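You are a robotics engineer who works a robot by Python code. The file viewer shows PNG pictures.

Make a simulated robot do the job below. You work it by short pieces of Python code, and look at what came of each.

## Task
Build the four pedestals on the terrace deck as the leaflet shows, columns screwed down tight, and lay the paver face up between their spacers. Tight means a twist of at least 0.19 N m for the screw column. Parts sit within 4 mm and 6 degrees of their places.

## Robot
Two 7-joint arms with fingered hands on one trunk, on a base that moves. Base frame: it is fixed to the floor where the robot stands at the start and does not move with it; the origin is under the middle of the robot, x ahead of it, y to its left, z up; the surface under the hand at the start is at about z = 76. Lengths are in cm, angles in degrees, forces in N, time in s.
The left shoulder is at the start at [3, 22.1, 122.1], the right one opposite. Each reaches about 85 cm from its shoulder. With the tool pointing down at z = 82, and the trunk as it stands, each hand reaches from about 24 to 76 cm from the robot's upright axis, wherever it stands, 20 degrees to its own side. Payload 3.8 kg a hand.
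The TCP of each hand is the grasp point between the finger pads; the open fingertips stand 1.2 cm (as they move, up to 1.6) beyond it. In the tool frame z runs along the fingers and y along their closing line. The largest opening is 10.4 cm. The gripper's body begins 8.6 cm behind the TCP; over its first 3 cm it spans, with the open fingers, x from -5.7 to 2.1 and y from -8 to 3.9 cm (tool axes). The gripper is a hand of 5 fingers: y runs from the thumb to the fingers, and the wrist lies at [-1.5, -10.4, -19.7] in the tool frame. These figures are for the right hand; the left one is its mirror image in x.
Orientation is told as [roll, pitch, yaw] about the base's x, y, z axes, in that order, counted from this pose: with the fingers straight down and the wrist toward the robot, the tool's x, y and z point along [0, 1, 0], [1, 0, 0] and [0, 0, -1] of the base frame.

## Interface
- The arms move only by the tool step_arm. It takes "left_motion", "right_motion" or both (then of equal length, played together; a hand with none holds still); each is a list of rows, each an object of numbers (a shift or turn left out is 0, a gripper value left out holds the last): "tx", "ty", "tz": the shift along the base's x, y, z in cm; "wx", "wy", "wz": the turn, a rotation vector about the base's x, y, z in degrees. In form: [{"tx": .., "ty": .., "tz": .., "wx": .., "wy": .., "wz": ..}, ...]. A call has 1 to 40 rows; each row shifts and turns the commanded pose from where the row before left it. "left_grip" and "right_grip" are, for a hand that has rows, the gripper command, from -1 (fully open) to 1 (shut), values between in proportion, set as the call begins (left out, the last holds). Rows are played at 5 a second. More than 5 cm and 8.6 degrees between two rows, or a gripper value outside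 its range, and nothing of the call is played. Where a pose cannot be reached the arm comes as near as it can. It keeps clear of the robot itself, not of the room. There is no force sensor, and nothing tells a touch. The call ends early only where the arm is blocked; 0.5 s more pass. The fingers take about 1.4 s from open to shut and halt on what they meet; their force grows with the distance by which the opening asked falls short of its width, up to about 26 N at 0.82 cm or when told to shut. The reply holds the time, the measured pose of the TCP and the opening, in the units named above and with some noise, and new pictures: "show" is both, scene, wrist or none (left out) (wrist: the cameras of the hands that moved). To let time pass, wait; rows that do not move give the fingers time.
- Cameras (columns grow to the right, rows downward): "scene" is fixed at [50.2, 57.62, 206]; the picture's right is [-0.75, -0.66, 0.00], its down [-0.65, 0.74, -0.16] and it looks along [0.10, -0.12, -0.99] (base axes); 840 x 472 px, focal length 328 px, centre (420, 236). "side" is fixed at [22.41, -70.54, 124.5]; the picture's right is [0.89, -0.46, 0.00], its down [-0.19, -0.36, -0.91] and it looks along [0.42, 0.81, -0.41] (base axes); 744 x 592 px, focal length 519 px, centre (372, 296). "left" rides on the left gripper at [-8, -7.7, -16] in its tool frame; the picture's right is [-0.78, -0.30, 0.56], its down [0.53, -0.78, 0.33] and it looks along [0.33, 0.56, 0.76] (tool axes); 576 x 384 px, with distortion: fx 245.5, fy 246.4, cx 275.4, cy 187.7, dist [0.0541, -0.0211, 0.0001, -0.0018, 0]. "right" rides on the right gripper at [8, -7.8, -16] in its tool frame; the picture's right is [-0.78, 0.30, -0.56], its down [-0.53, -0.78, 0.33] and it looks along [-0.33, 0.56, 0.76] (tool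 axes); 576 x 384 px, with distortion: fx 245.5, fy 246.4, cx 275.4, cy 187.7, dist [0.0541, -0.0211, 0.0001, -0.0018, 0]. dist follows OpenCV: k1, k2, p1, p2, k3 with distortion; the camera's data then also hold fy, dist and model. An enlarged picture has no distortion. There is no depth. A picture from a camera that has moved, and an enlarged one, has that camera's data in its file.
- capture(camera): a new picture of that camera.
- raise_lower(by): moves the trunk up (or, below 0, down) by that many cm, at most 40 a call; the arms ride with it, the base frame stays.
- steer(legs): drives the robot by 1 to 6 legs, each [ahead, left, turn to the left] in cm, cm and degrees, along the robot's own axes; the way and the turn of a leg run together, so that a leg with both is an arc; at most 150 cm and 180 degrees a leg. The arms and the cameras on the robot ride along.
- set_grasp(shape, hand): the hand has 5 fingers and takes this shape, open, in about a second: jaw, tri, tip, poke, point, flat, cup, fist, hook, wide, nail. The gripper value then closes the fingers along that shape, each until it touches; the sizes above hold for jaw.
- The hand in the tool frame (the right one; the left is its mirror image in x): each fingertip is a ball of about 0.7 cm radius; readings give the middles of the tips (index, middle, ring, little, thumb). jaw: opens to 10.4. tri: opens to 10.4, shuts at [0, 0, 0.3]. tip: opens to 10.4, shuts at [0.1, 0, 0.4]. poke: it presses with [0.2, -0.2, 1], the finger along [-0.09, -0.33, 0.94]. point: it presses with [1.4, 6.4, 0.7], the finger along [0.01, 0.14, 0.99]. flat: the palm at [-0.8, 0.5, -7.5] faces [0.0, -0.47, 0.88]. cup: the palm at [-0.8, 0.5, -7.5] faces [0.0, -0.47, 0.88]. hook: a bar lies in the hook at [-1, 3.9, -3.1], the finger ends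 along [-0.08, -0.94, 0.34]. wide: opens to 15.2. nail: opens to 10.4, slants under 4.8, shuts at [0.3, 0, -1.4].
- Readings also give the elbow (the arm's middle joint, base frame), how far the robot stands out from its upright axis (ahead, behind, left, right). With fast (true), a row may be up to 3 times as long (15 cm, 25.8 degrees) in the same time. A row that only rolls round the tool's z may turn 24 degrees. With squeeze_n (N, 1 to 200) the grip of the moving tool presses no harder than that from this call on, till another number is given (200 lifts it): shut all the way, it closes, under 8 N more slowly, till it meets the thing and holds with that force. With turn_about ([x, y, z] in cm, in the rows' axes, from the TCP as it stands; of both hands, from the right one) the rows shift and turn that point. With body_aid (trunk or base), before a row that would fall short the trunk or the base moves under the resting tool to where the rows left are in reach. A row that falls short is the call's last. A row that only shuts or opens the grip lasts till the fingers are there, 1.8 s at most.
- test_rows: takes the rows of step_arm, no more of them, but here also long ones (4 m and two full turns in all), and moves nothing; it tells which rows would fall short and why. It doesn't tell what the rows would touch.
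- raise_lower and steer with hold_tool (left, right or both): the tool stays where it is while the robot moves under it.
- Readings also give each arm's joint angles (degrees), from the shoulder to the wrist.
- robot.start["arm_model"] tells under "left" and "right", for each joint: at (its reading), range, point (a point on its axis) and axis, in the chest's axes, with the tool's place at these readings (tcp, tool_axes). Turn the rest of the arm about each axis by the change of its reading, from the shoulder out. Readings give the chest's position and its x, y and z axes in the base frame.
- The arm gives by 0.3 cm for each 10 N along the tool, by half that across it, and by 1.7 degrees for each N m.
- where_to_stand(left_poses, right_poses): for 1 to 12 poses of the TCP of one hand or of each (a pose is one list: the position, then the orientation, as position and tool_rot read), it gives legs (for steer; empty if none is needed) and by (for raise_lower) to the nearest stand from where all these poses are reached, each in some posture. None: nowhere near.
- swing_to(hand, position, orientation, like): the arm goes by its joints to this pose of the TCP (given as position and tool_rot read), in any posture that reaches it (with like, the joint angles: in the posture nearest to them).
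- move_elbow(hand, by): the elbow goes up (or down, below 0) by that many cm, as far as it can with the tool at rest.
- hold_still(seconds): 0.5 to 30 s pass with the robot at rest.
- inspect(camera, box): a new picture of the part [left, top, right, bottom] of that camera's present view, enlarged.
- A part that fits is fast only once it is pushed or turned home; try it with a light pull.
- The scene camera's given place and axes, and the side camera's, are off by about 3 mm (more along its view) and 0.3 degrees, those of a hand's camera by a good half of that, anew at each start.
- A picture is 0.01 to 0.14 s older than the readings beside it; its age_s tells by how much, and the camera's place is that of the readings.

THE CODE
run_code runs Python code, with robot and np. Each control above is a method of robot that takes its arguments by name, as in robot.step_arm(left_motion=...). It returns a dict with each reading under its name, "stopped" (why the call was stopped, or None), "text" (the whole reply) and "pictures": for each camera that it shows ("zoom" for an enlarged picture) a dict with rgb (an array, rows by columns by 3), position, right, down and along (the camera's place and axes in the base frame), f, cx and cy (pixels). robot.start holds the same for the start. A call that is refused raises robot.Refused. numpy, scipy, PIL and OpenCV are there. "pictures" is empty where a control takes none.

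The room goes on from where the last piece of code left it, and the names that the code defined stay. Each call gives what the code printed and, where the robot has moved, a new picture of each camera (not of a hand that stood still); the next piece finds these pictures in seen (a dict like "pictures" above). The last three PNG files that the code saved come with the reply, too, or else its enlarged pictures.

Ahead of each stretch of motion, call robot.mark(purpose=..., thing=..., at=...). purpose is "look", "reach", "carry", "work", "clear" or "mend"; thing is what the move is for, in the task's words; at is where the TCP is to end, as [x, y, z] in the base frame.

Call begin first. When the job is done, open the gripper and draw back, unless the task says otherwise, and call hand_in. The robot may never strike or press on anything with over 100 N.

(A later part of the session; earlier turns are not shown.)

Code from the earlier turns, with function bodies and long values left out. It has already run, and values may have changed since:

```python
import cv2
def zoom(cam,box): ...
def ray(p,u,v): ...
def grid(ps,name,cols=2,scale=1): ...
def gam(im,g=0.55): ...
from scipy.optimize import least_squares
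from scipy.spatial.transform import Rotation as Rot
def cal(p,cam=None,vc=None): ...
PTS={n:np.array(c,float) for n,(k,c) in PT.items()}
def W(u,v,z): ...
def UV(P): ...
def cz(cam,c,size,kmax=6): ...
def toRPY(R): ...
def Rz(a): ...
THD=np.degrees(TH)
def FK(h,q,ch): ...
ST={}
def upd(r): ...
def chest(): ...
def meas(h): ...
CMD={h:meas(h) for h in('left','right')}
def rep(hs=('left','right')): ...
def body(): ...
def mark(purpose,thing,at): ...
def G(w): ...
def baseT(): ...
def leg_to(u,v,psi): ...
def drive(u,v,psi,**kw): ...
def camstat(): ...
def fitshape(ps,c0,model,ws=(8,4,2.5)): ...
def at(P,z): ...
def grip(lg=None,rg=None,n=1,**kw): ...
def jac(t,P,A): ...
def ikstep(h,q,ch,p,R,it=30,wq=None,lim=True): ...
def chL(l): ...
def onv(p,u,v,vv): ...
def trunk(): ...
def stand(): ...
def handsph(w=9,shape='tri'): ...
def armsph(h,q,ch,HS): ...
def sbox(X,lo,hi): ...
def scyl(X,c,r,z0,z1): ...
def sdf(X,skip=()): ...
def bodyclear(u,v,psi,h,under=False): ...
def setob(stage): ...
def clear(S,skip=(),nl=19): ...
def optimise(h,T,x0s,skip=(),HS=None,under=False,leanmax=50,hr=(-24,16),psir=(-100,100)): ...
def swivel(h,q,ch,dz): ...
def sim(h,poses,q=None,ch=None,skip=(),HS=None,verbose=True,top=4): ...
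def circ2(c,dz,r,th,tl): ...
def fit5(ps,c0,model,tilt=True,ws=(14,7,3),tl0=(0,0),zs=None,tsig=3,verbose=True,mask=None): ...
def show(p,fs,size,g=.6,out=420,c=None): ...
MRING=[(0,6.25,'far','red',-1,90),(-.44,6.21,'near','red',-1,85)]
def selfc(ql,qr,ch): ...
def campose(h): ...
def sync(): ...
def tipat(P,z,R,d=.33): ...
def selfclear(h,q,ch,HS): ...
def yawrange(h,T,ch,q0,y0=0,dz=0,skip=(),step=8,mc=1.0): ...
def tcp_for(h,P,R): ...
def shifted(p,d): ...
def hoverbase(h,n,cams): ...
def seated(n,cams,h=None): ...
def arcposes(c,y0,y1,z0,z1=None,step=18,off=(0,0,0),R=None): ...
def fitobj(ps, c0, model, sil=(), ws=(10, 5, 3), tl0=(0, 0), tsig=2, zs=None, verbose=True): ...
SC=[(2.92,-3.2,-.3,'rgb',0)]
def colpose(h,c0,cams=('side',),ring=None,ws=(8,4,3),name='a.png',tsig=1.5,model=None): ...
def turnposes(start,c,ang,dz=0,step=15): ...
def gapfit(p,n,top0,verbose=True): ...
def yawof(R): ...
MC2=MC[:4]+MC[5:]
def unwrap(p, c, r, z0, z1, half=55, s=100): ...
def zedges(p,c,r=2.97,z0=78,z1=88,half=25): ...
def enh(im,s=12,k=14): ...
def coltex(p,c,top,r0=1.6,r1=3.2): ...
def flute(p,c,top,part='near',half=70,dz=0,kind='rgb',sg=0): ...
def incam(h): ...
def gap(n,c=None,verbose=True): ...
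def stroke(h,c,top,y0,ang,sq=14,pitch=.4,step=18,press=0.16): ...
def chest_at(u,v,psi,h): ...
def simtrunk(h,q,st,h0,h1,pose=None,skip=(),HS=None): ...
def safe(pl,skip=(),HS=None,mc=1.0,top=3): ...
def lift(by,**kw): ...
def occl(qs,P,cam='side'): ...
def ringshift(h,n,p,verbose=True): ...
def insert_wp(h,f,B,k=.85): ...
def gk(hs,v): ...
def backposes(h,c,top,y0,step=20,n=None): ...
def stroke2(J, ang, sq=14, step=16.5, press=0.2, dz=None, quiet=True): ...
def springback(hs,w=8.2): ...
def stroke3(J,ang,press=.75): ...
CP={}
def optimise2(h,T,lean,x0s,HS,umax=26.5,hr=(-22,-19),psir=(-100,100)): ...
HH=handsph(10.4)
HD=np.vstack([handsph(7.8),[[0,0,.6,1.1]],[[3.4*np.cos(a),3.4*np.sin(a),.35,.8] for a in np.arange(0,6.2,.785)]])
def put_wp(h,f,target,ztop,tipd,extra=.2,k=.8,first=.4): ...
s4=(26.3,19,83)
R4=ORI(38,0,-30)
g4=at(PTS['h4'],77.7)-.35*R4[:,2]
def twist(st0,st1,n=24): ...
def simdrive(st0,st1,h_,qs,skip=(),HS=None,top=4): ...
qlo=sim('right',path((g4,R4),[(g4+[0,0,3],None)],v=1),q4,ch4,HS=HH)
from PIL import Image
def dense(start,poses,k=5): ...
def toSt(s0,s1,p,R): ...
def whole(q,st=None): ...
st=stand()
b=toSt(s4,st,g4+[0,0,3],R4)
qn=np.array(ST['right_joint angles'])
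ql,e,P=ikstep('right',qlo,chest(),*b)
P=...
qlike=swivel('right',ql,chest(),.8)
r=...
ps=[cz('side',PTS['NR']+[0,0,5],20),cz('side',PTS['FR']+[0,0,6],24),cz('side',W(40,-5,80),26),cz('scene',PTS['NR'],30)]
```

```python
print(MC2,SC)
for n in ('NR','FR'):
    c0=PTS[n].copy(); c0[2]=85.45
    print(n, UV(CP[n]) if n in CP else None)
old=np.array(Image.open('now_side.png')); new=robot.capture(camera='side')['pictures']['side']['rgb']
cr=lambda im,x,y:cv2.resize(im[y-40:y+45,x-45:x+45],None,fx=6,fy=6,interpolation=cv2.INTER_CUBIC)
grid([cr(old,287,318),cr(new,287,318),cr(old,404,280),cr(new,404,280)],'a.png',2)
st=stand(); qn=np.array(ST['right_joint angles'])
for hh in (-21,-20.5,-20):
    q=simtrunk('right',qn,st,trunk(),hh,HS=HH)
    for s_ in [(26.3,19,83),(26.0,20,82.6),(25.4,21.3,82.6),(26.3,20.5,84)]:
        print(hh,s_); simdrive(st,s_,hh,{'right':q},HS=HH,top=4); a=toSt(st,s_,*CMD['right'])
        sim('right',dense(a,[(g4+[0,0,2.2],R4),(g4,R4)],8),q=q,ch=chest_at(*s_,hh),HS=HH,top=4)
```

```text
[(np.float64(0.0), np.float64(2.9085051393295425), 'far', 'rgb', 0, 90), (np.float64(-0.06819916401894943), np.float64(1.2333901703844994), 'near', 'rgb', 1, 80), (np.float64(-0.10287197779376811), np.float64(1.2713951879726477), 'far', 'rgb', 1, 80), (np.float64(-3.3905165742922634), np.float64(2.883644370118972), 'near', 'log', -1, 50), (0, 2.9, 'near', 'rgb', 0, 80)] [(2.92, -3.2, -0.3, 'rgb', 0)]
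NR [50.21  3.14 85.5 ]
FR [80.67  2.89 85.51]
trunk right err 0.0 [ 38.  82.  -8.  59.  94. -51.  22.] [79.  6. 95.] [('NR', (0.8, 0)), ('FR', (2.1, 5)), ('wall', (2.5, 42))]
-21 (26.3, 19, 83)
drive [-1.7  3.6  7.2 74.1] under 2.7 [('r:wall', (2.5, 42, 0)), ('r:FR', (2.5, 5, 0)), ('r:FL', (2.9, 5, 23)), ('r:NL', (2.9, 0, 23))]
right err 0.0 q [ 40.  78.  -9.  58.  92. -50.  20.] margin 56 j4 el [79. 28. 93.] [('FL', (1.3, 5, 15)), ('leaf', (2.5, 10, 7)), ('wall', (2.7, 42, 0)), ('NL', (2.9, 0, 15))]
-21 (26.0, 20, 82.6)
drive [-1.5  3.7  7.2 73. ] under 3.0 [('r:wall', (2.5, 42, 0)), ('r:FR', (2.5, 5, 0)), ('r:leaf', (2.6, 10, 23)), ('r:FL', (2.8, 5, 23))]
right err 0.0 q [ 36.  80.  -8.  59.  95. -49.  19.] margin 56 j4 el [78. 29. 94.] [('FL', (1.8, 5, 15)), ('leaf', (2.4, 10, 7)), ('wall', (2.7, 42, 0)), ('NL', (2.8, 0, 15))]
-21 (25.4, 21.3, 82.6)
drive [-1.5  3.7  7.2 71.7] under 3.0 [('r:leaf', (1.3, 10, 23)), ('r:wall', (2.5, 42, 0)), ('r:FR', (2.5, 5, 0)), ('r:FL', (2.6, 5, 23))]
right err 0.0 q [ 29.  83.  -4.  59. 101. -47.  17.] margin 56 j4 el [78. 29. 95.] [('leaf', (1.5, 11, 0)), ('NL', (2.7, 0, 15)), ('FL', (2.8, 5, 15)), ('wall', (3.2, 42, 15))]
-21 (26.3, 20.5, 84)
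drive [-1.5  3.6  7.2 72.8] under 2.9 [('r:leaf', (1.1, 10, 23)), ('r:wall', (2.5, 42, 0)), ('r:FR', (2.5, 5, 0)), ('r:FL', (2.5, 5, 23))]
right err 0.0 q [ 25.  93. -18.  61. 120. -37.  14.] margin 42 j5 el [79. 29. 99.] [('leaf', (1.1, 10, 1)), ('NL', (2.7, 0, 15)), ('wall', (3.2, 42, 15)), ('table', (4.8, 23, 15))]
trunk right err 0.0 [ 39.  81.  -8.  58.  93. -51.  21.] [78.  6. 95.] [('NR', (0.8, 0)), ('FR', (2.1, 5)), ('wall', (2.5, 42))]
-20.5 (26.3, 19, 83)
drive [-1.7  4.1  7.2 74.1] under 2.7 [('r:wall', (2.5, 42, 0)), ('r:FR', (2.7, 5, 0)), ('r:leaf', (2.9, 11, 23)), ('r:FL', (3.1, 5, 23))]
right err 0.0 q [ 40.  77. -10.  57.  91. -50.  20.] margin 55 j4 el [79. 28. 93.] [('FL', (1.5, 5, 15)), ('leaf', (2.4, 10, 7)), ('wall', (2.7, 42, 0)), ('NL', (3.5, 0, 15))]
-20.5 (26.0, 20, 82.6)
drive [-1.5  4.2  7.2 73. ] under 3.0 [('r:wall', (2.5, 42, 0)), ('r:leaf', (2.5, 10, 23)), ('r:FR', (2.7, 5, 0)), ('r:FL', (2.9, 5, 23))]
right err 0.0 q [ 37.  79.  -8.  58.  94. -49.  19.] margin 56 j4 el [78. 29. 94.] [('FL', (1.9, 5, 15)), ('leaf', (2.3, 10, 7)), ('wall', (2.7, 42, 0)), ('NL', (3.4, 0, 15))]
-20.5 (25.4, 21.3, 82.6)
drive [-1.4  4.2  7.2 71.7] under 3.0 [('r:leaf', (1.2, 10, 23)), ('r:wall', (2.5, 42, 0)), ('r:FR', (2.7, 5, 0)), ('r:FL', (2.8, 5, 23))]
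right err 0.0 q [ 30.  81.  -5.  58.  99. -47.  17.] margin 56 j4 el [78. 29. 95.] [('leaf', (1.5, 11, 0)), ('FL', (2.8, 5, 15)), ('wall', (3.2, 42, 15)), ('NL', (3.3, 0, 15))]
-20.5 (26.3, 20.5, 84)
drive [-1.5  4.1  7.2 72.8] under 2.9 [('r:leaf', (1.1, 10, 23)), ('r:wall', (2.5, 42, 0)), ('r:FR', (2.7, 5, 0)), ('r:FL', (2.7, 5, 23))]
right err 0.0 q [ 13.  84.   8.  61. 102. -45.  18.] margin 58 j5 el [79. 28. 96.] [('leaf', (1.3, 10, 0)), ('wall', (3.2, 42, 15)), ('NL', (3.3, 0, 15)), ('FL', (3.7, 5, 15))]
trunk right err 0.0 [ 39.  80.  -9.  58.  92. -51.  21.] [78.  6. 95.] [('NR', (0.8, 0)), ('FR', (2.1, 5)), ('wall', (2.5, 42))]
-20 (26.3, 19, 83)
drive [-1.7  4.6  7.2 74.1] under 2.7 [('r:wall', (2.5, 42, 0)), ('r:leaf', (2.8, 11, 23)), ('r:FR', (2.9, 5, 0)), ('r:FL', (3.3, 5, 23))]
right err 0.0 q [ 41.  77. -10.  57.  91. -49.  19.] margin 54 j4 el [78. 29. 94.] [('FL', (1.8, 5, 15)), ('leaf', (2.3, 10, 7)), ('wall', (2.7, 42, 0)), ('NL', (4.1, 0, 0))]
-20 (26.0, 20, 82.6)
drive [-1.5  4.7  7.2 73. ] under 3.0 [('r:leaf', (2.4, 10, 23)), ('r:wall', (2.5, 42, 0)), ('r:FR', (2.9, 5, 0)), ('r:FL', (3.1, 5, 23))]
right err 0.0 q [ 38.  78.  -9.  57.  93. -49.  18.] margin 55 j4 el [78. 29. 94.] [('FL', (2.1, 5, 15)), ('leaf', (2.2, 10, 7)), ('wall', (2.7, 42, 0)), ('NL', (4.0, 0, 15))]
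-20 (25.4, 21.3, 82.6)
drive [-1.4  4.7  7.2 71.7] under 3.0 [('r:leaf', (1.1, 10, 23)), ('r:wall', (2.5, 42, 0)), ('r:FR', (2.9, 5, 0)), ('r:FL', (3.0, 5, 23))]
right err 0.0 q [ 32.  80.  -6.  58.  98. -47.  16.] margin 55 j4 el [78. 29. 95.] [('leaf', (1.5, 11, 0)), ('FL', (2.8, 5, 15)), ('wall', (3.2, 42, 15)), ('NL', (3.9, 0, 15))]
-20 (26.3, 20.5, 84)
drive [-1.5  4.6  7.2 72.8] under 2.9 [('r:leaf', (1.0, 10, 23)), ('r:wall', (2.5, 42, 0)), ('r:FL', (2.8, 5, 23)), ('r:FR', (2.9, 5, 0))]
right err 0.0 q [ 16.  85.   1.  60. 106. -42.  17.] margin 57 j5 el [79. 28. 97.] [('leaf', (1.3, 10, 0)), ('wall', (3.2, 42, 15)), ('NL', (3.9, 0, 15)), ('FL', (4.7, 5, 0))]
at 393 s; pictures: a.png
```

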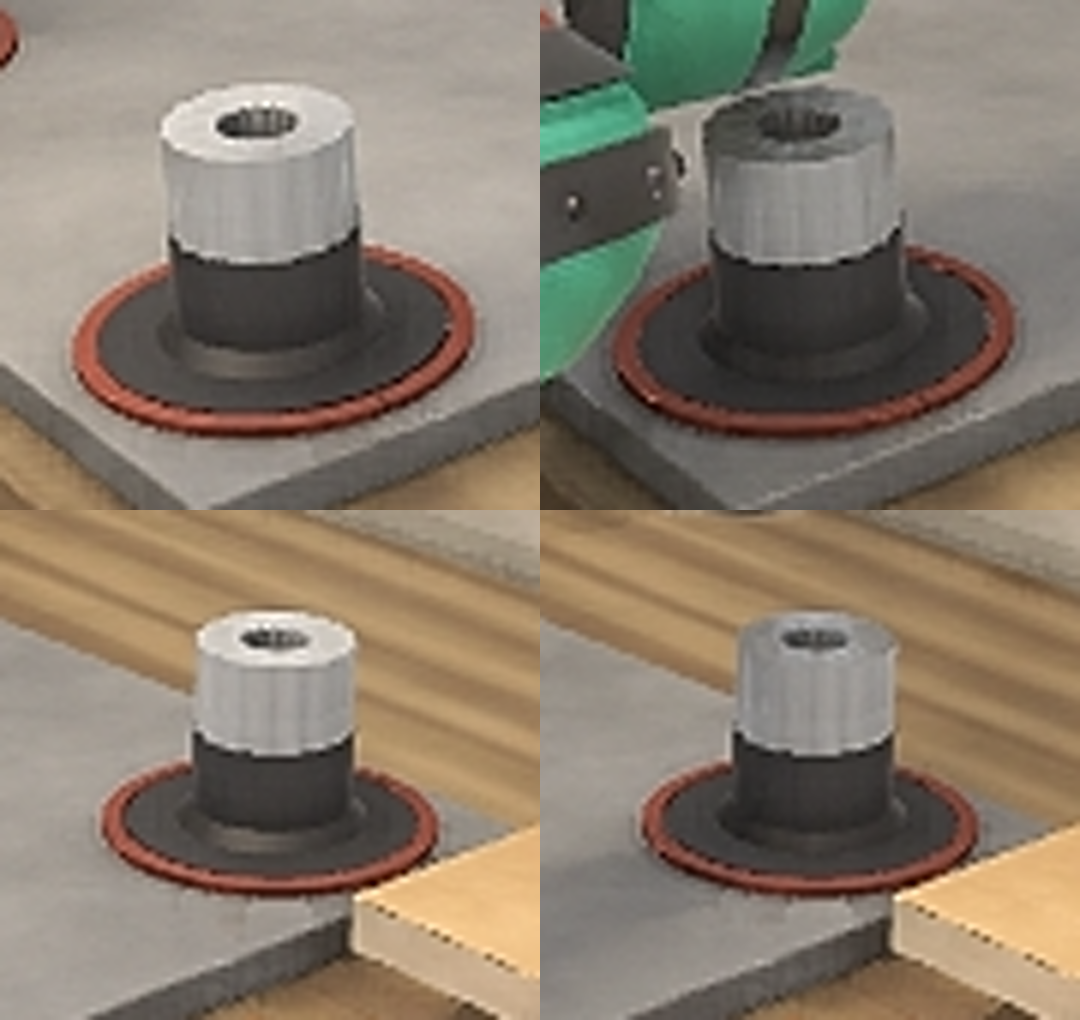

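```python
mark('mend','trunk height',CMD['right'][0])
lift(-20.3-trunk()); sync(); rep(); print(trunk())
st=stand(); q=np.array(ST['right_joint angles'])
for s_ in [(26.2,19.4,82.6),(26.0,20,82.6)]:
    print(s_,leg_to(*s_)); simdrive(st,s_,trunk(),{'right':q},HS=HH,top=6); a=toSt(st,s_,*CMD['right'])
    sim('right',dense(a,[(g4+[0,0,2.2],R4),(g4,R4)],8),q=q,ch=chest_at(*s_,trunk()),HS=HH,top=4)
grid([gam(cz('side',PTS['NR']+[0,0,7],20),.7),gam(cz('side',W(82,12,92),30),.7)],'a.png',2)
```

```text
STOPPED the arm was blocked; the commanded pose is now the measured one
base uv [25.97 -2.71] head 82.59 chest [27.11  5.65 96.73] bow 23.2 [-6.1, 39.6] [63.3, 38.6, 53.7, 77.7] t 394.1
left uv [20.83 48.03 89.14] err [-0.01 -0.06  0.01] rot [0.   0.02 0.09] open 7.71 elb [-17.    30.38  99.25] q [126.4, 63.2, -78.8, 123.1, 98.0, -71.1, 18.8]
right uv [102.34  44.96  78.98] err [0.05 0.06 0.04] rot [-0.02  0.04 -0.03] open 10.21 elb [78.58  5.65 93.99] q [33.1, 86.9, -4.2, 60.8, 99.4, -51.0, 23.0]
-23.4
(26.2, 19.4, 82.6) [21.95, 2.62, 0.01]
drive [-1.7  1.4  6.7 73.6] under 2.8 [('r:NL', (-0.1, 0, 23)), ('r:NR', (0.9, 0, 0)), ('r:FR', (1.8, 5, 0)), ('r:FL', (2.4, 5, 23)), ('r:wall', (2.5, 42, 23)), ('r:leaf', (3.4, 11, 23))]
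right err 0.0 q [ 36.  83.  -6.  61.  96. -50.  21.] margin 58 j4 el [79. 28. 92.] [('NL', (-0.1, 0, 15)), ('FL', (0.6, 5, 15)), ('wall', (2.6, 42, 0)), ('leaf', (2.9, 10, 7))]
(26.0, 20, 82.6) [22.52, 2.9, 0.01]
drive [-1.5  1.6  6.7 73. ] under 3.0 [('r:NL', (-0.2, 0, 23)), ('r:NR', (0.9, 0, 0)), ('r:FR', (1.8, 5, 0)), ('r:FL', (2.2, 5, 23)), ('r:wall', (2.7, 42, 23)), ('r:leaf', (2.9, 10, 23))]
right err 0.0 q [ 30.  86.  -3.  61. 101. -48.  20.] margin 58 j4 el [79. 28. 94.] [('NL', (-0.2, 0, 0)), ('FL', (1.7, 5, 15)), ('leaf', (2.6, 10, 7)), ('wall', (2.8, 42, 0))]
at 394 s; pictures: scene, right, left, side, a.png
```

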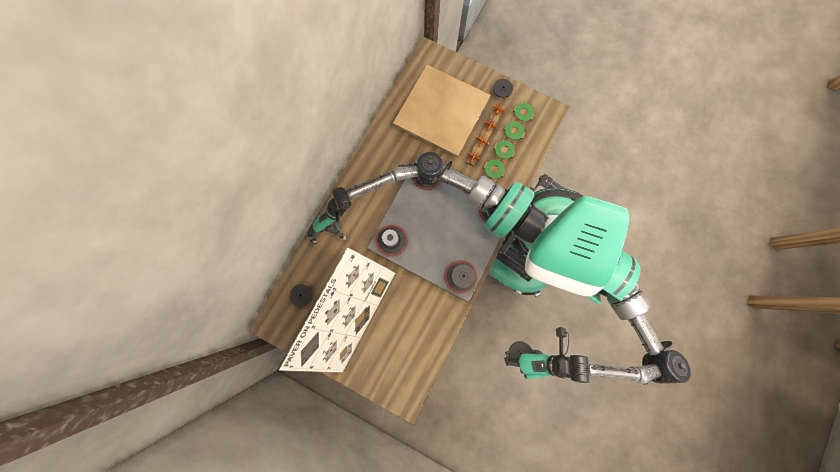

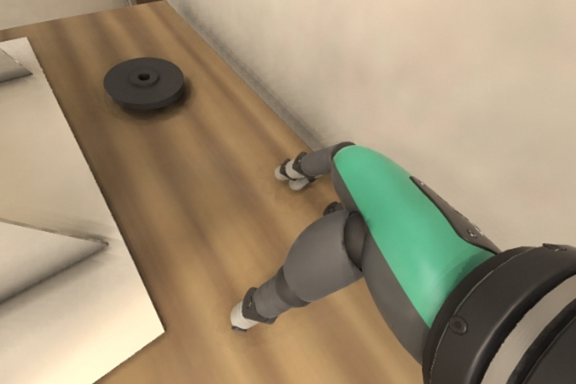

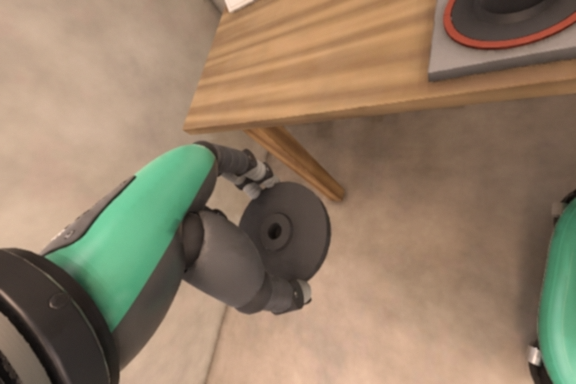

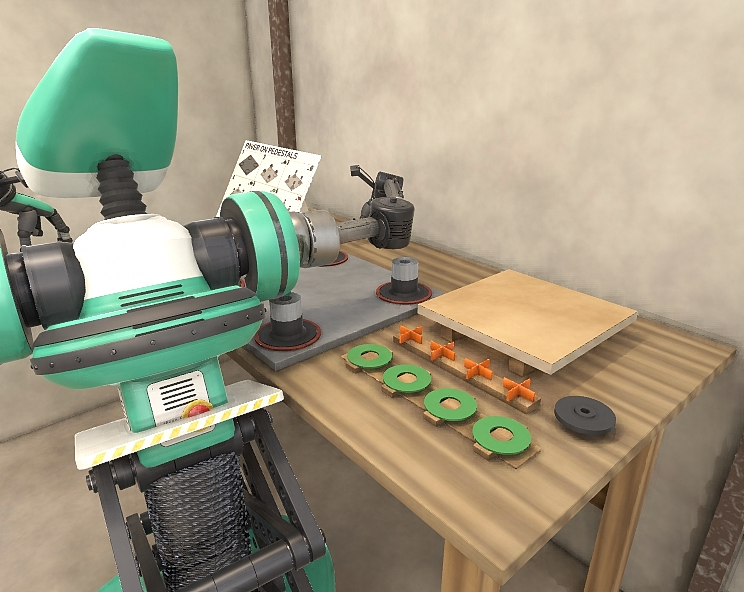

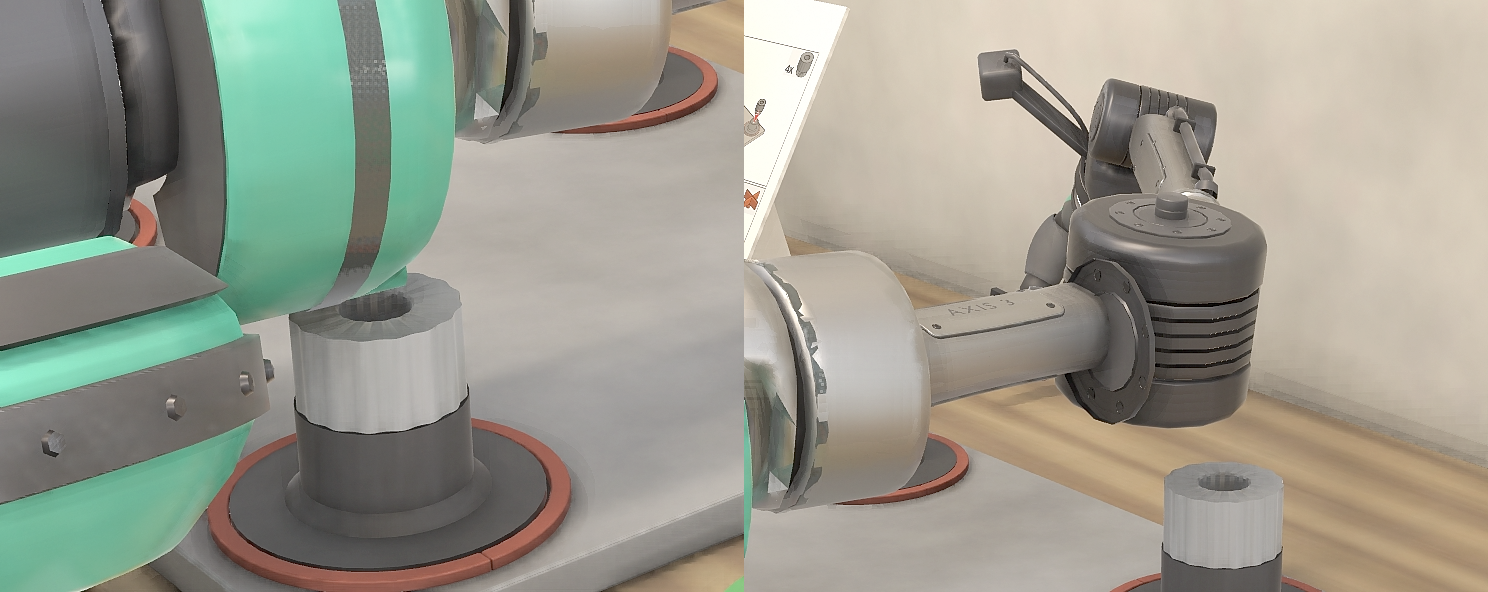

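```python
print({k:ST[k] for k in ST if 'chest' in k or 'trunk' in k or 'heading' in k})
rc=robot.capture(camera='side'); print(rc['text'][:1500])
S,t,R,P=armsph('right',ST['right_joint angles'],chest(),HH); print(UV(P[0]),UV(P[1]),sorted([(round(float(c.min()),1),k,int(c.argmin())) for k,c in clear(S).items()])[:5])
ps=[cal(zoom('side',[60,330,360,592]),'side'),cal(zoom('side',[200,340,320,436]),'side'),cal(zoom('scene',[470,160,610,300]),'scene'),cal(zoom('side',[225,265,345,361]),'side')]
grid([gam(p,.65) for p in ps],'a.png',2)
```

```text
{'trunk travel left (down, up)': [-6.1, 39.6], 'robot x, y, heading': [25.89, 3.39, 96.0], 'chest position': [25.06, 11.78, 96.73], 'chest axes': [[-0.093, 0.9146, -0.3934], [-0.9949, -0.1011, 0.0], [-0.0398, 0.3914, 0.9193]]}
taken
[42.68  7.27 95.18] [49.52  6.35 95.18] [(0.7, 'NR', 0), (1.6, 'FR', 5), (2.7, 'wall', 42), (5.8, 'table', 23), (7.2, 'leaf', 24)]
at 394 s; pictures: a.png
```

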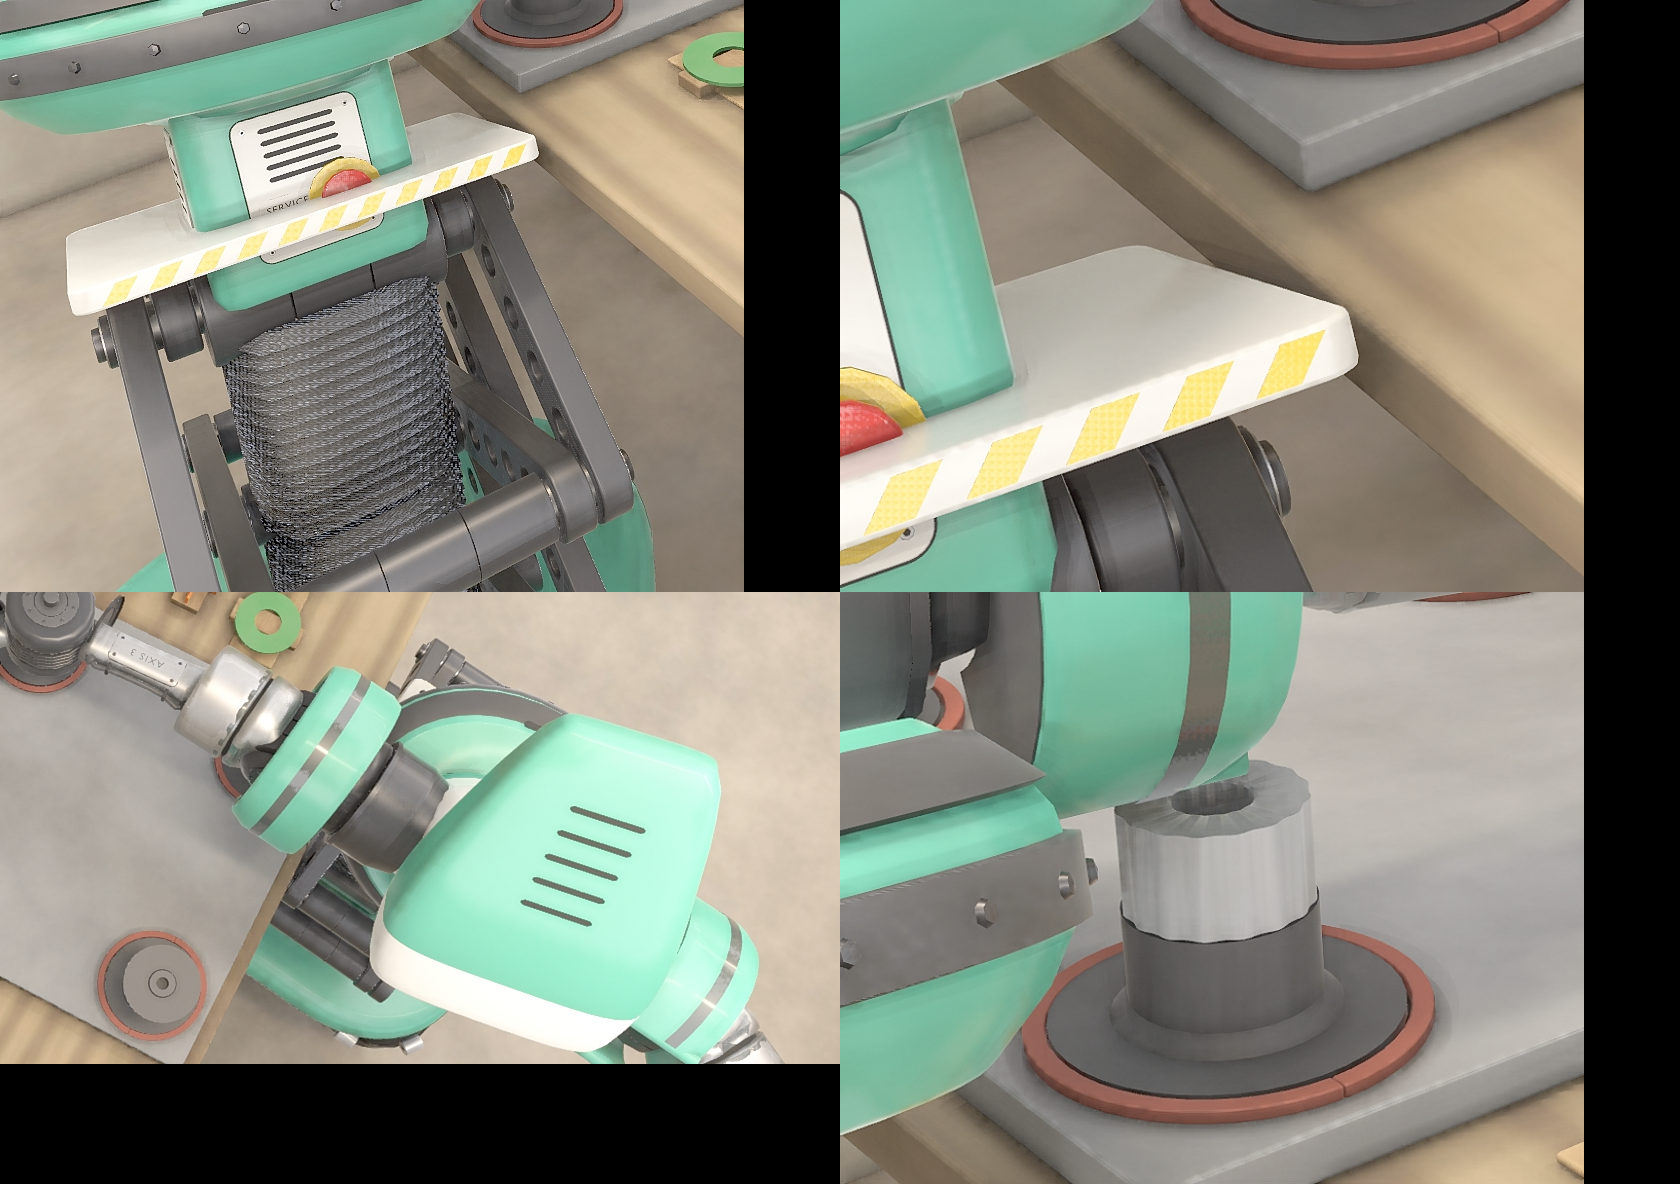

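```python
p=ps[0]; t,Rb=baseT(); o=np.array(p['position'])
def rr(p,u,v):
    r_=ray(p,u,v); return r_[1] if isinstance(r_,tuple) else r_
def symm(p,a,b):
    da,db=rr(p,*a),rr(p,*b); o=np.array(p['position'])
    def res(s):
        A=Rb.T@(o+s[0]*da-t); B=Rb.T@(o+s[1]*db-t); return [A[0]-B[0],A[2]-B[2],A[1]+B[1]]
    s=least_squares(res,[60,70]); A=o+s.x[0]*da; B=o+s.x[1]*db
    print('robot frame',(Rb.T@(A-t)).round(1),(Rb.T@(B-t)).round(1),'uv',UV(B).round(1),'res',np.round(s.fun,2)); return A,B
symm(p,(73,297),(535,137)); symm(p,(66,236),(478,113)); symm(p,(98,345),(510,192))
# upper bound pictures of the front scissor from the left hand and scene
grid([gam(cal(zoom('left',[376,150,576,384]),'left'),.7),gam(cal(zoom('scene',[490,220,550,300]),'scene'),.5)],'a.png',2)
print(t,Rb)
```

```text
robot frame [-9.7 14.  79. ] [ -9.6 -14.   79.1] uv [ 38.6 -14.   79.1] res [-0.08 -0.11  0.  ]
robot frame [ 1.8 14.  75.5] [  1.5 -13.9  75.1] uv [40.  -3.  75.1] res [0.31 0.47 0.01]
robot frame [-4.7 13.7 71.4] [ -4.6 -13.7  71.6] uv [39.  -9.  71.6] res [-0.14 -0.18  0.  ]
[25.89  3.39  0.  ] [[-0.1  -0.99  0.  ]
 [ 0.99 -0.1   0.  ]
 [ 0.    0.    1.  ]]
at 394 s; pictures: a.png
```

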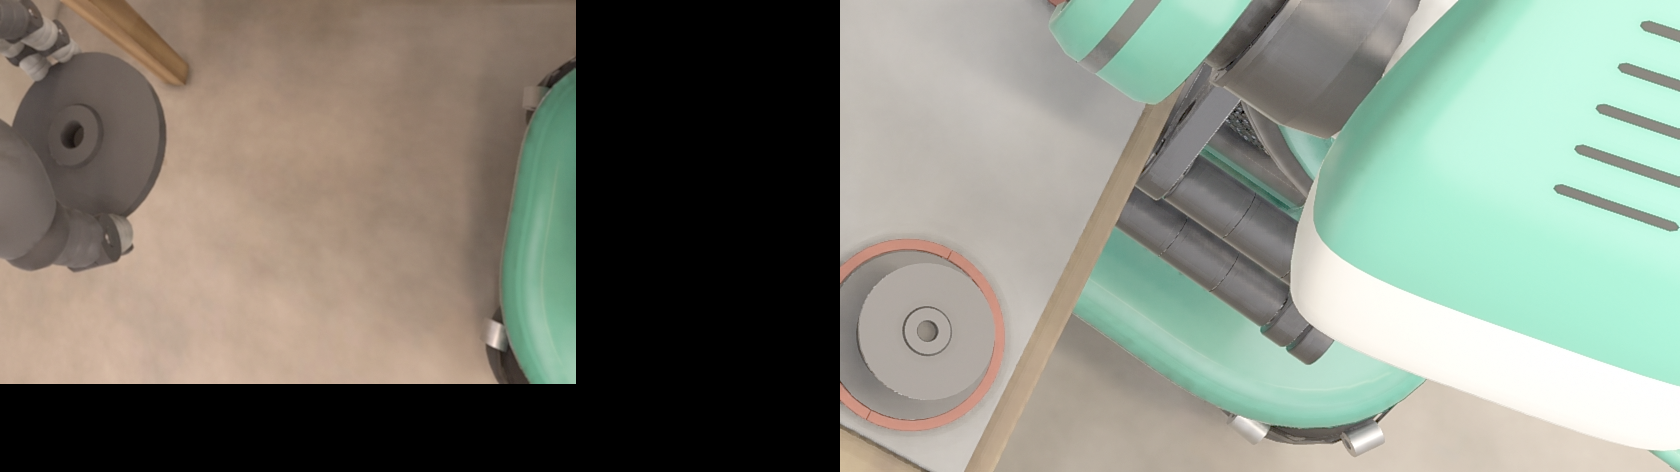

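```python
r=robot.hold_still(seconds=0.5); upd(r); print(r['text']); body(); rep()
```

```text
clock: 394.6
left_position: [9.15, 51.73, 89.0]
left_tool_rot: [-1.2, 1.1, 50.9]
left_opening: 7.75
left_shape: tri
left_fingertips: [[-0.87, 4.8, 0.39], [0.88, 4.7, 0.35], [2.43, -0.35, -6.46], [3.73, -0.59, -7.15], [0.03, -4.27, 0.28]]
left_joint angles: [126.3, 63.2, -78.9, 123.1, 97.9, -71.0, 18.8]
left_elbow: [-23.58, 25.61, 99.25]
right_position: [89.12, 67.48, 78.99]
right_tool_rot: [29.5, 1.6, 49.3]
right_opening: 10.21
right_shape: tri
right_fingertips: [[0.77, 5.78, 0.3], [-0.88, 5.93, 0.38], [-2.44, -0.69, -5.56], [-3.65, -0.85, -6.22], [0.02, -6.05, 0.17]]
right_joint angles: [34.1, 86.4, -4.5, 60.6, 98.7, -51.4, 23.0]
right_elbow: [75.42, 23.6, 93.84]
trunk travel left (down, up): [-6.1, 39.6]
robot x, y, heading: [25.88, 3.39, 96.0]
stands out: [63.3, 38.6, 53.7, 77.8]
chest position: [25.05, 11.81, 96.74]
chest axes: [[-0.0929, 0.9146, -0.3936], [-0.9949, -0.1011, 0.0], [-0.0398, 0.3916, 0.9193]]
base uv [25.96 -2.7 ] head 82.59 chest [27.11  5.68 96.74] bow 23.2 [-6.1, 39.6] [63.3, 38.6, 53.7, 77.8] t 394.6
left uv [20.9 48.2 89. ] err [ 0.06  0.11 -0.13] rot [ 0.    0.02 -0.01] open 7.75 elb [-17.    30.38  99.25] q [126.3, 63.2, -78.9, 123.1, 97.9, -71.0, 18.8]
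right uv [102.34  44.97  78.99] err [0.06 0.07 0.05] rot [-0.02  0.04 -0.03] open 10.21 elb [78.84  5.47 93.84] q [34.1, 86.4, -4.5, 60.6, 98.7, -51.4, 23.0]
at 395 s; pictures: scene, side
```

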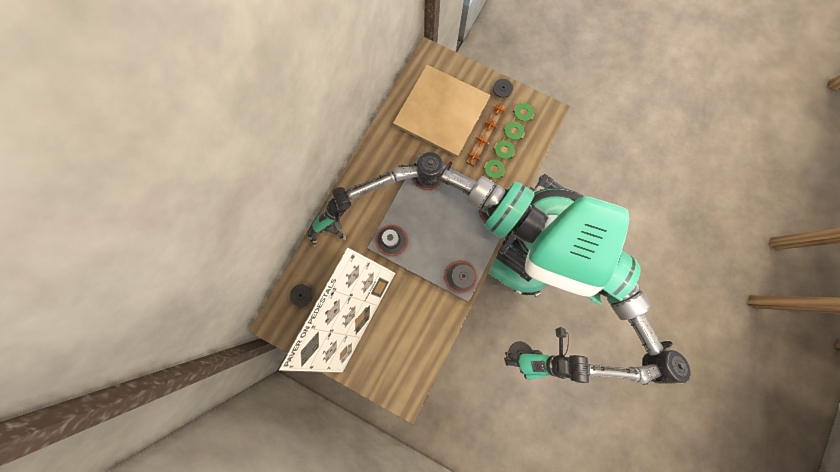

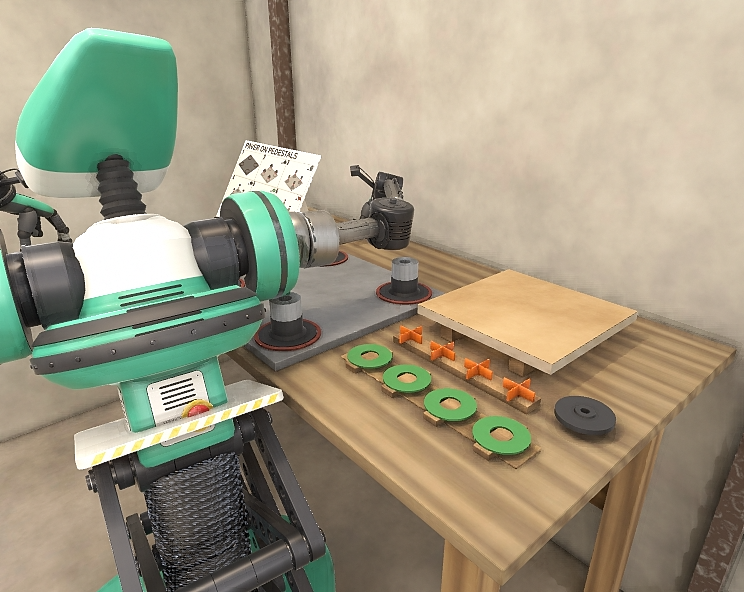

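```python
p=cz('side',PTS['NR']+[0,0,4],15); c0=at(PTS['NR'],85.45)+W(-.04,.11,0)
f0=dict(c=c0,tl=np.zeros(2),model=[m[:6] for m in MC2])
f=fitobj([p],c0,[MC2[1],MC2[3],MC2[4]],sil=SC,ws=(10,5,3),tsig=2,zs=.05)
print(UV(c0))
a=show(p,[f0,f],13,out=700,c=PTS['NR']+[0,0,4])
b_=cv2.resize(gam(cal(zoom('left',[330,70,576,150]),'left'),.6),None,fx=1.5,fy=1.5)
grid([a,b_],'a.png',2)
```

```text
uv [50.31  3.11 85.43] tilt [-0.3   0.09] inl 176 182
[50.24  3.07 85.45]
at 395 s; pictures: a.png
```

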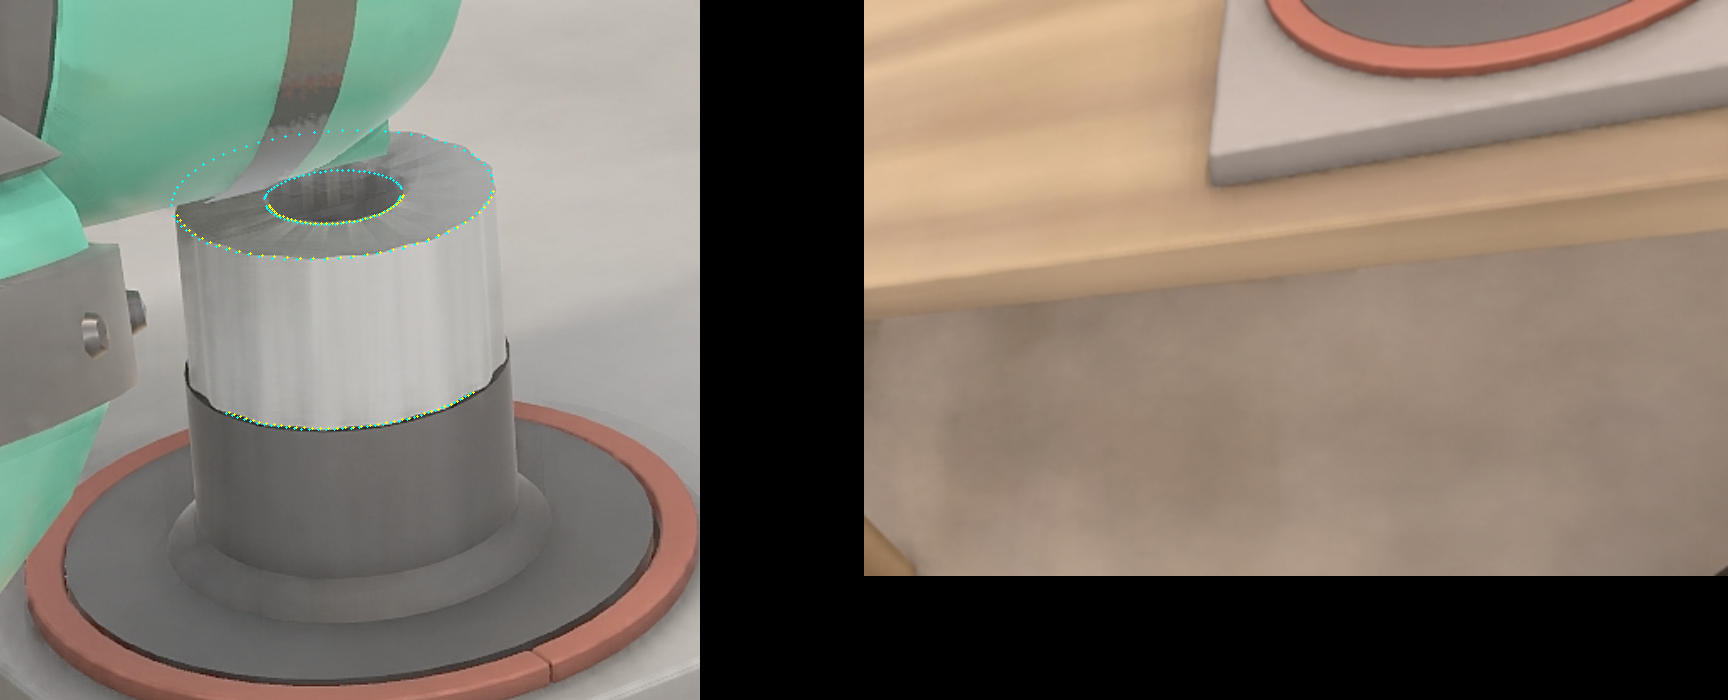

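```python
mark('mend','trunk height',CMD['right'][0]+[0,0,3.4])
r=robot.raise_lower(by=3.4); upd(r); print(r['stopped']); sync(); body(); rep(); print(trunk())
grid([gam(cz('side',PTS['NR']+[0,0,7],20),.7),gam(cal(zoom('side',[60,330,360,592]),'side'),.7)],'a.png',2)
```

```text
the arm was blocked; the commanded pose is now the measured one
base uv [25.97 -2.72] head 82.59 chest [26.89  5.48 96.57] bow 23.2 [-6.1, 39.6] [63.3, 38.6, 53.8, 77.7] t 395.4
left uv [20.92 48.14 89.04] err [ 0.02  0.06 -0.05] rot [0.   0.08 0.  ] open 7.79 elb [-17.07  30.74  98.84] q [125.5, 63.1, -77.7, 123.1, 97.8, -71.6, 18.9]
right uv [102.32  44.82  79.02] err [ 0.02 -0.06  0.01] rot [-0.05  0.04 -0.03] open 10.21 elb [78.88  5.54 93.97] q [33.4, 86.9, -4.1, 60.7, 99.3, -51.3, 23.0]
-23.4
at 395 s; pictures: scene, side, a.png
```

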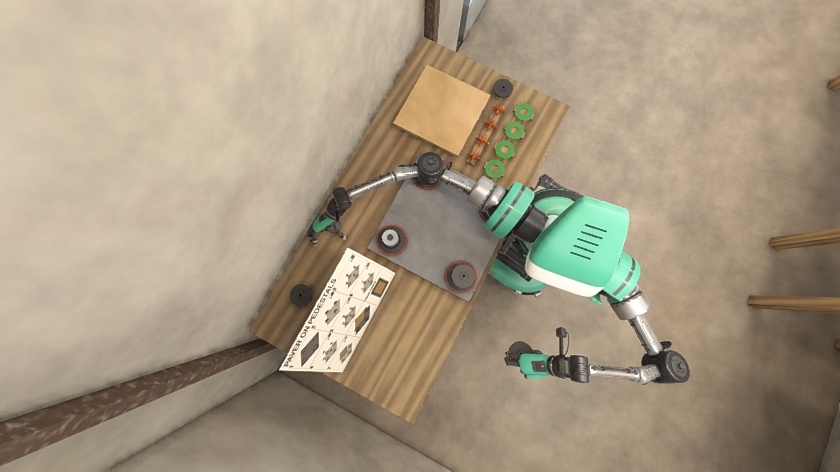

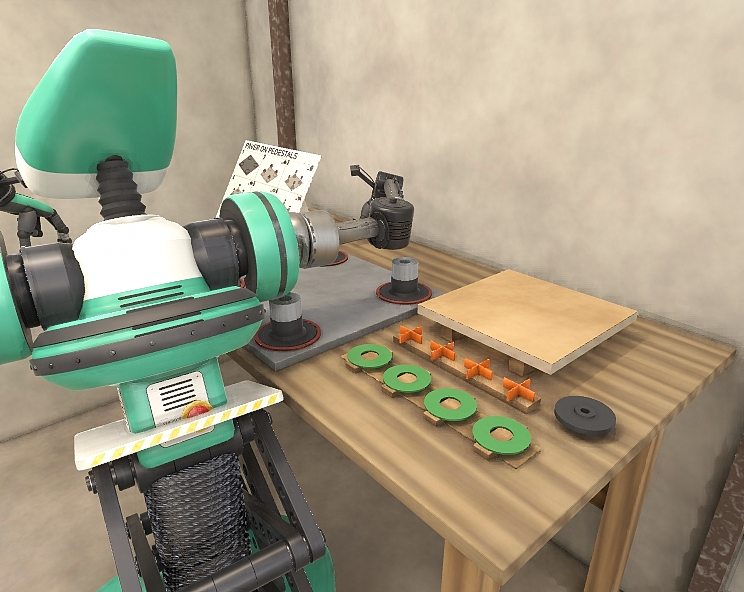

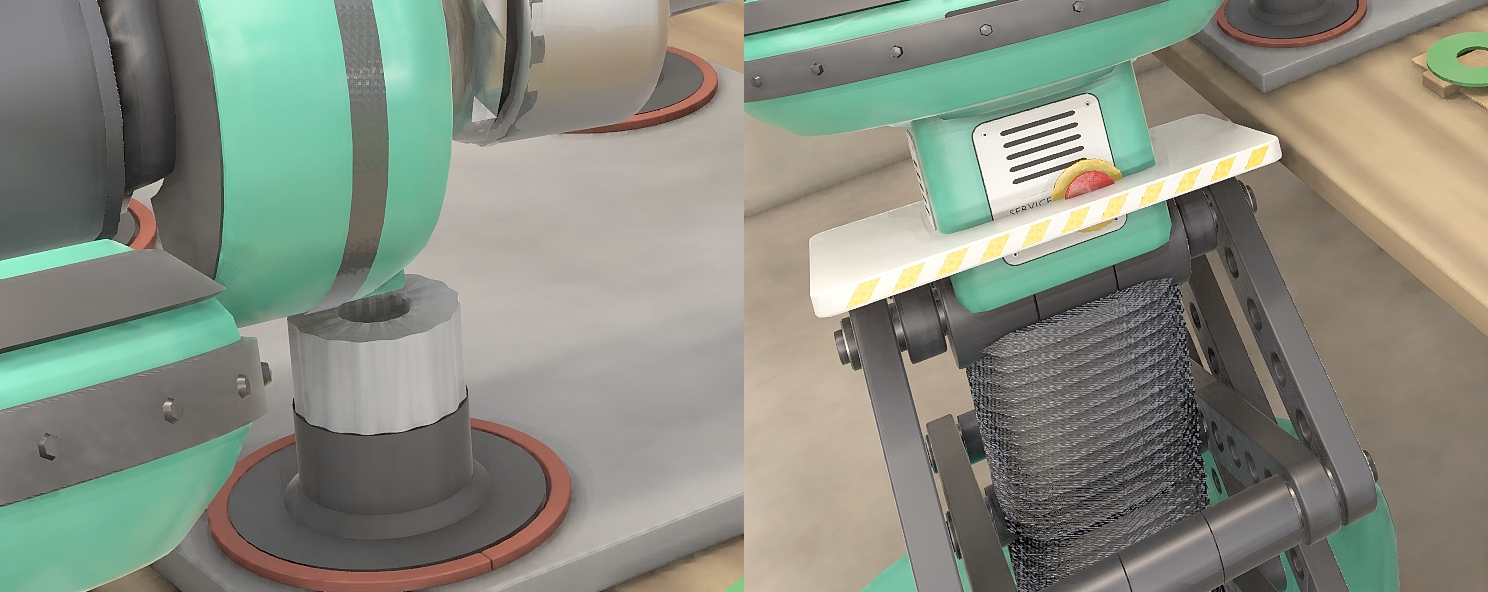

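```python
print(r['text'])
print([k for k in robot.start])
print({k:v for k,v in robot.start['arm_model'].items() if k not in('left','right')})
p=cz('side',PTS['NR']+[0,0,4],15)
f=fitobj([p],c0,[MC2[1],MC2[3],MC2[4]],sil=SC,ws=(10,5,3),tsig=2,zs=.05)
grid([gam(cal(zoom('side',[0,400,340,592]),'side'),.55),gam(cal(zoom('side',[190,300,290,380]),'side'),.6)],'a.png',2)
```

```text
clock: 395.4
left_position: [9.19, 51.68, 89.04]
left_tool_rot: [-1.3, 1.2, 50.9]
left_opening: 7.79
left_shape: tri
left_fingertips: [[-0.76, 4.8, 0.43], [0.88, 4.7, 0.35], [2.43, -0.35, -6.46], [3.73, -0.59, -7.15], [0.03, -4.27, 0.28]]
left_joint angles: [125.5, 63.1, -77.7, 123.1, 97.8, -71.6, 18.9]
left_elbow: [-23.73, 25.94, 98.84]
right_position: [89.14, 67.33, 79.02]
right_tool_rot: [29.5, 1.6, 49.3]
right_opening: 10.21
right_shape: tri
right_fingertips: [[0.77, 5.78, 0.3], [-0.88, 5.93, 0.38], [-2.44, -0.69, -5.56], [-3.65, -0.85, -6.22], [0.02, -6.05, 0.17]]
right_joint angles: [33.4, 86.9, -4.1, 60.7, 99.3, -51.3, 23.0]
right_elbow: [75.45, 23.68, 93.97]
trunk travel left (down, up): [-6.1, 39.6]
robot x, y, heading: [25.89, 3.38, 96.0]
stands out: [63.3, 38.6, 53.8, 77.7]
chest position: [24.89, 11.57, 96.57]
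chest axes: [[-0.0923, 0.9141, -0.3947], [-0.9949, -0.1008, -0.0008], [-0.0405, 0.3927, 0.9188]]
stopped: the arm was blocked; the commanded pose is now the measured one
['stopped', 'text', 'clock', 'left_position', 'left_tool_rot', 'left_opening', 'left_shape', 'left_fingertips', 'left_joint angles', 'left_elbow', 'right_position', 'right_tool_rot', 'right_opening', 'right_shape', 'right_fingertips', 'right_joint angles', 'right_elbow', 'trunk travel left (down, up)', 'robot x, y, heading', 'stands out', 'chest position', 'chest axes', 'pictures', 'arm_model']
{}
uv [50.2   3.   85.46] tilt [-0.62 -0.05] inl 173 181
at 395 s; pictures: a.png
```

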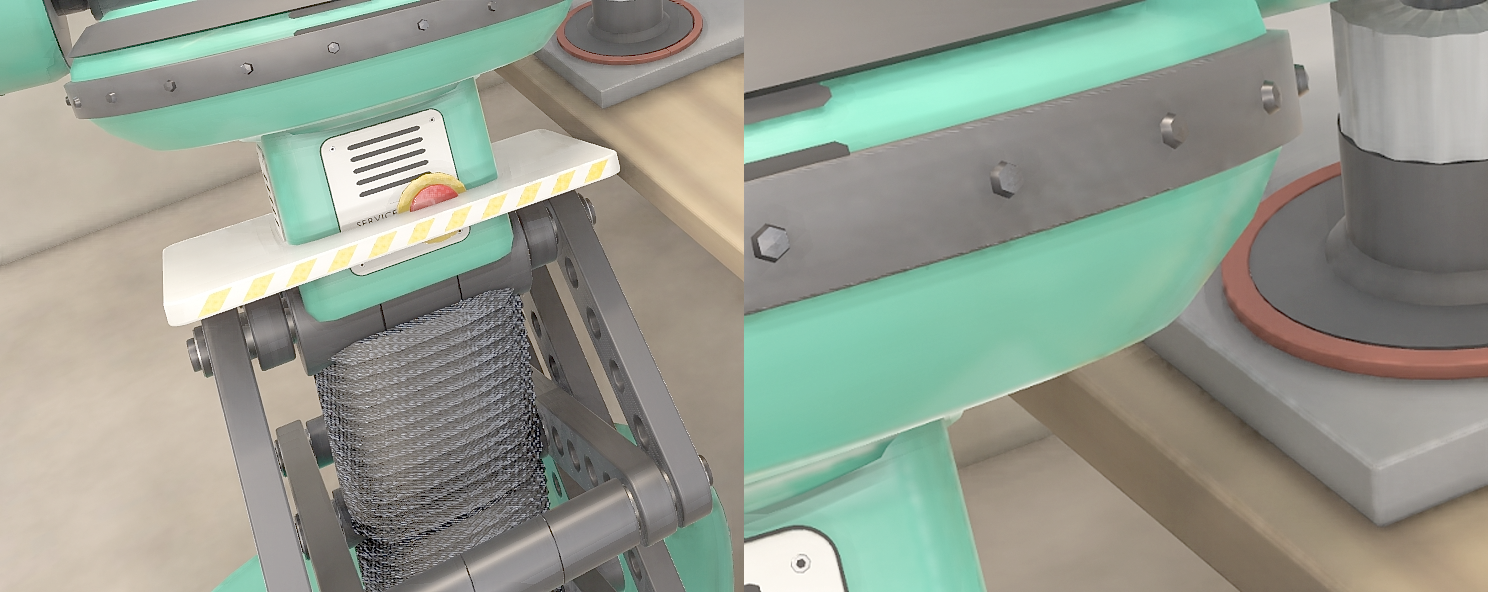

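```python
QL={'A':[122.5,63.0,-76.8,123.0,96.5,-71.3,18.6],'B':[129.2,63.2,-81.2,122.9,98.9,-70.3,18.7],'C':[126.4,63.2,-78.8,123.1,98.0,-71.1,18.8],'D':[125.5,63.1,-77.7,123.1,97.8,-71.6,18.9]}
QR={'A':[24.6,98.3,-2.0,63.2,110.9,-51.2,23.8],'B':[31.7,88.1,-3.6,60.9,100.8,-50.2,22.5],'C':[33.1,86.9,-4.2,60.8,99.4,-51.0,23.0],'D':[33.4,86.9,-4.1,60.7,99.3,-51.3,23.0]}
TL={'A':(20.83,47.66,92.35),'B':(20.91,47.76,91.09),'C':(20.83,48.03,89.14),'D':(20.92,48.14,89.04)}
TR={'A':(100.63,44.63,89.5),'B':(102.37,44.69,81.23),'C':(102.34,44.96,78.98),'D':(102.32,44.82,79.02)}
for k,bow in zip('ABCD',(20.7,22.2,23.2,23.2)):
    A_=Rz(82.5+THD)@Rot.from_euler('y',bow,degrees=True).as_matrix(); o=[]
    for h,Q,T in(('left',QL,TL),('right',QR,TR)):
        t_,R_=FK(h,Q[k],(np.zeros(3),A_))[:2]; o+= [UV(W(*T[k])-t_).round(2), toRPY(R_).round(1)]
    print(k,*o)
for hh in (-21.2,-23.5,-24.7): print(hh,UV(chest_at(25.97,-2.28,82.59,hh)[0]).round(2))
for name,mv in [('left back',dict(left_motion=[{'tx':-3,'ty':-3}]*10)),('right up',dict(right_motion=[{'tz':2}]*3))]:
    print(name,[l for l in robot.test_rows(**mv)['text'].split('\n') if 'fingertips' not in l][-4:])
```

```text
A [27.01  4.53 99.28] [-0.1 -0.1 51. ] [26.87  4.49 99.49] [30.  0. 51.]
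B [27.05  5.05 97.48] [-0.4  0.1 51. ] [26.93  4.93 97.51] [30.1  0.  49.6]
C [27.06  5.46 96.66] [-1.2  1.1 51. ] [27.16  5.46 96.8 ] [29.5  1.5 49.4]
D [27.15  5.61 96.5 ] [-1.3  1.1 51. ] [27.1   5.34 96.61] [29.6  1.5 49.4]
-21.2 [27.04  4.82 99.41]
-23.5 [27.15  5.66 96.78]
-24.7 [27.21  6.1  95.39]
left back ['every row is in reach']
right up ['every row is in reach']
at 395 s; pictures: scene, side
```

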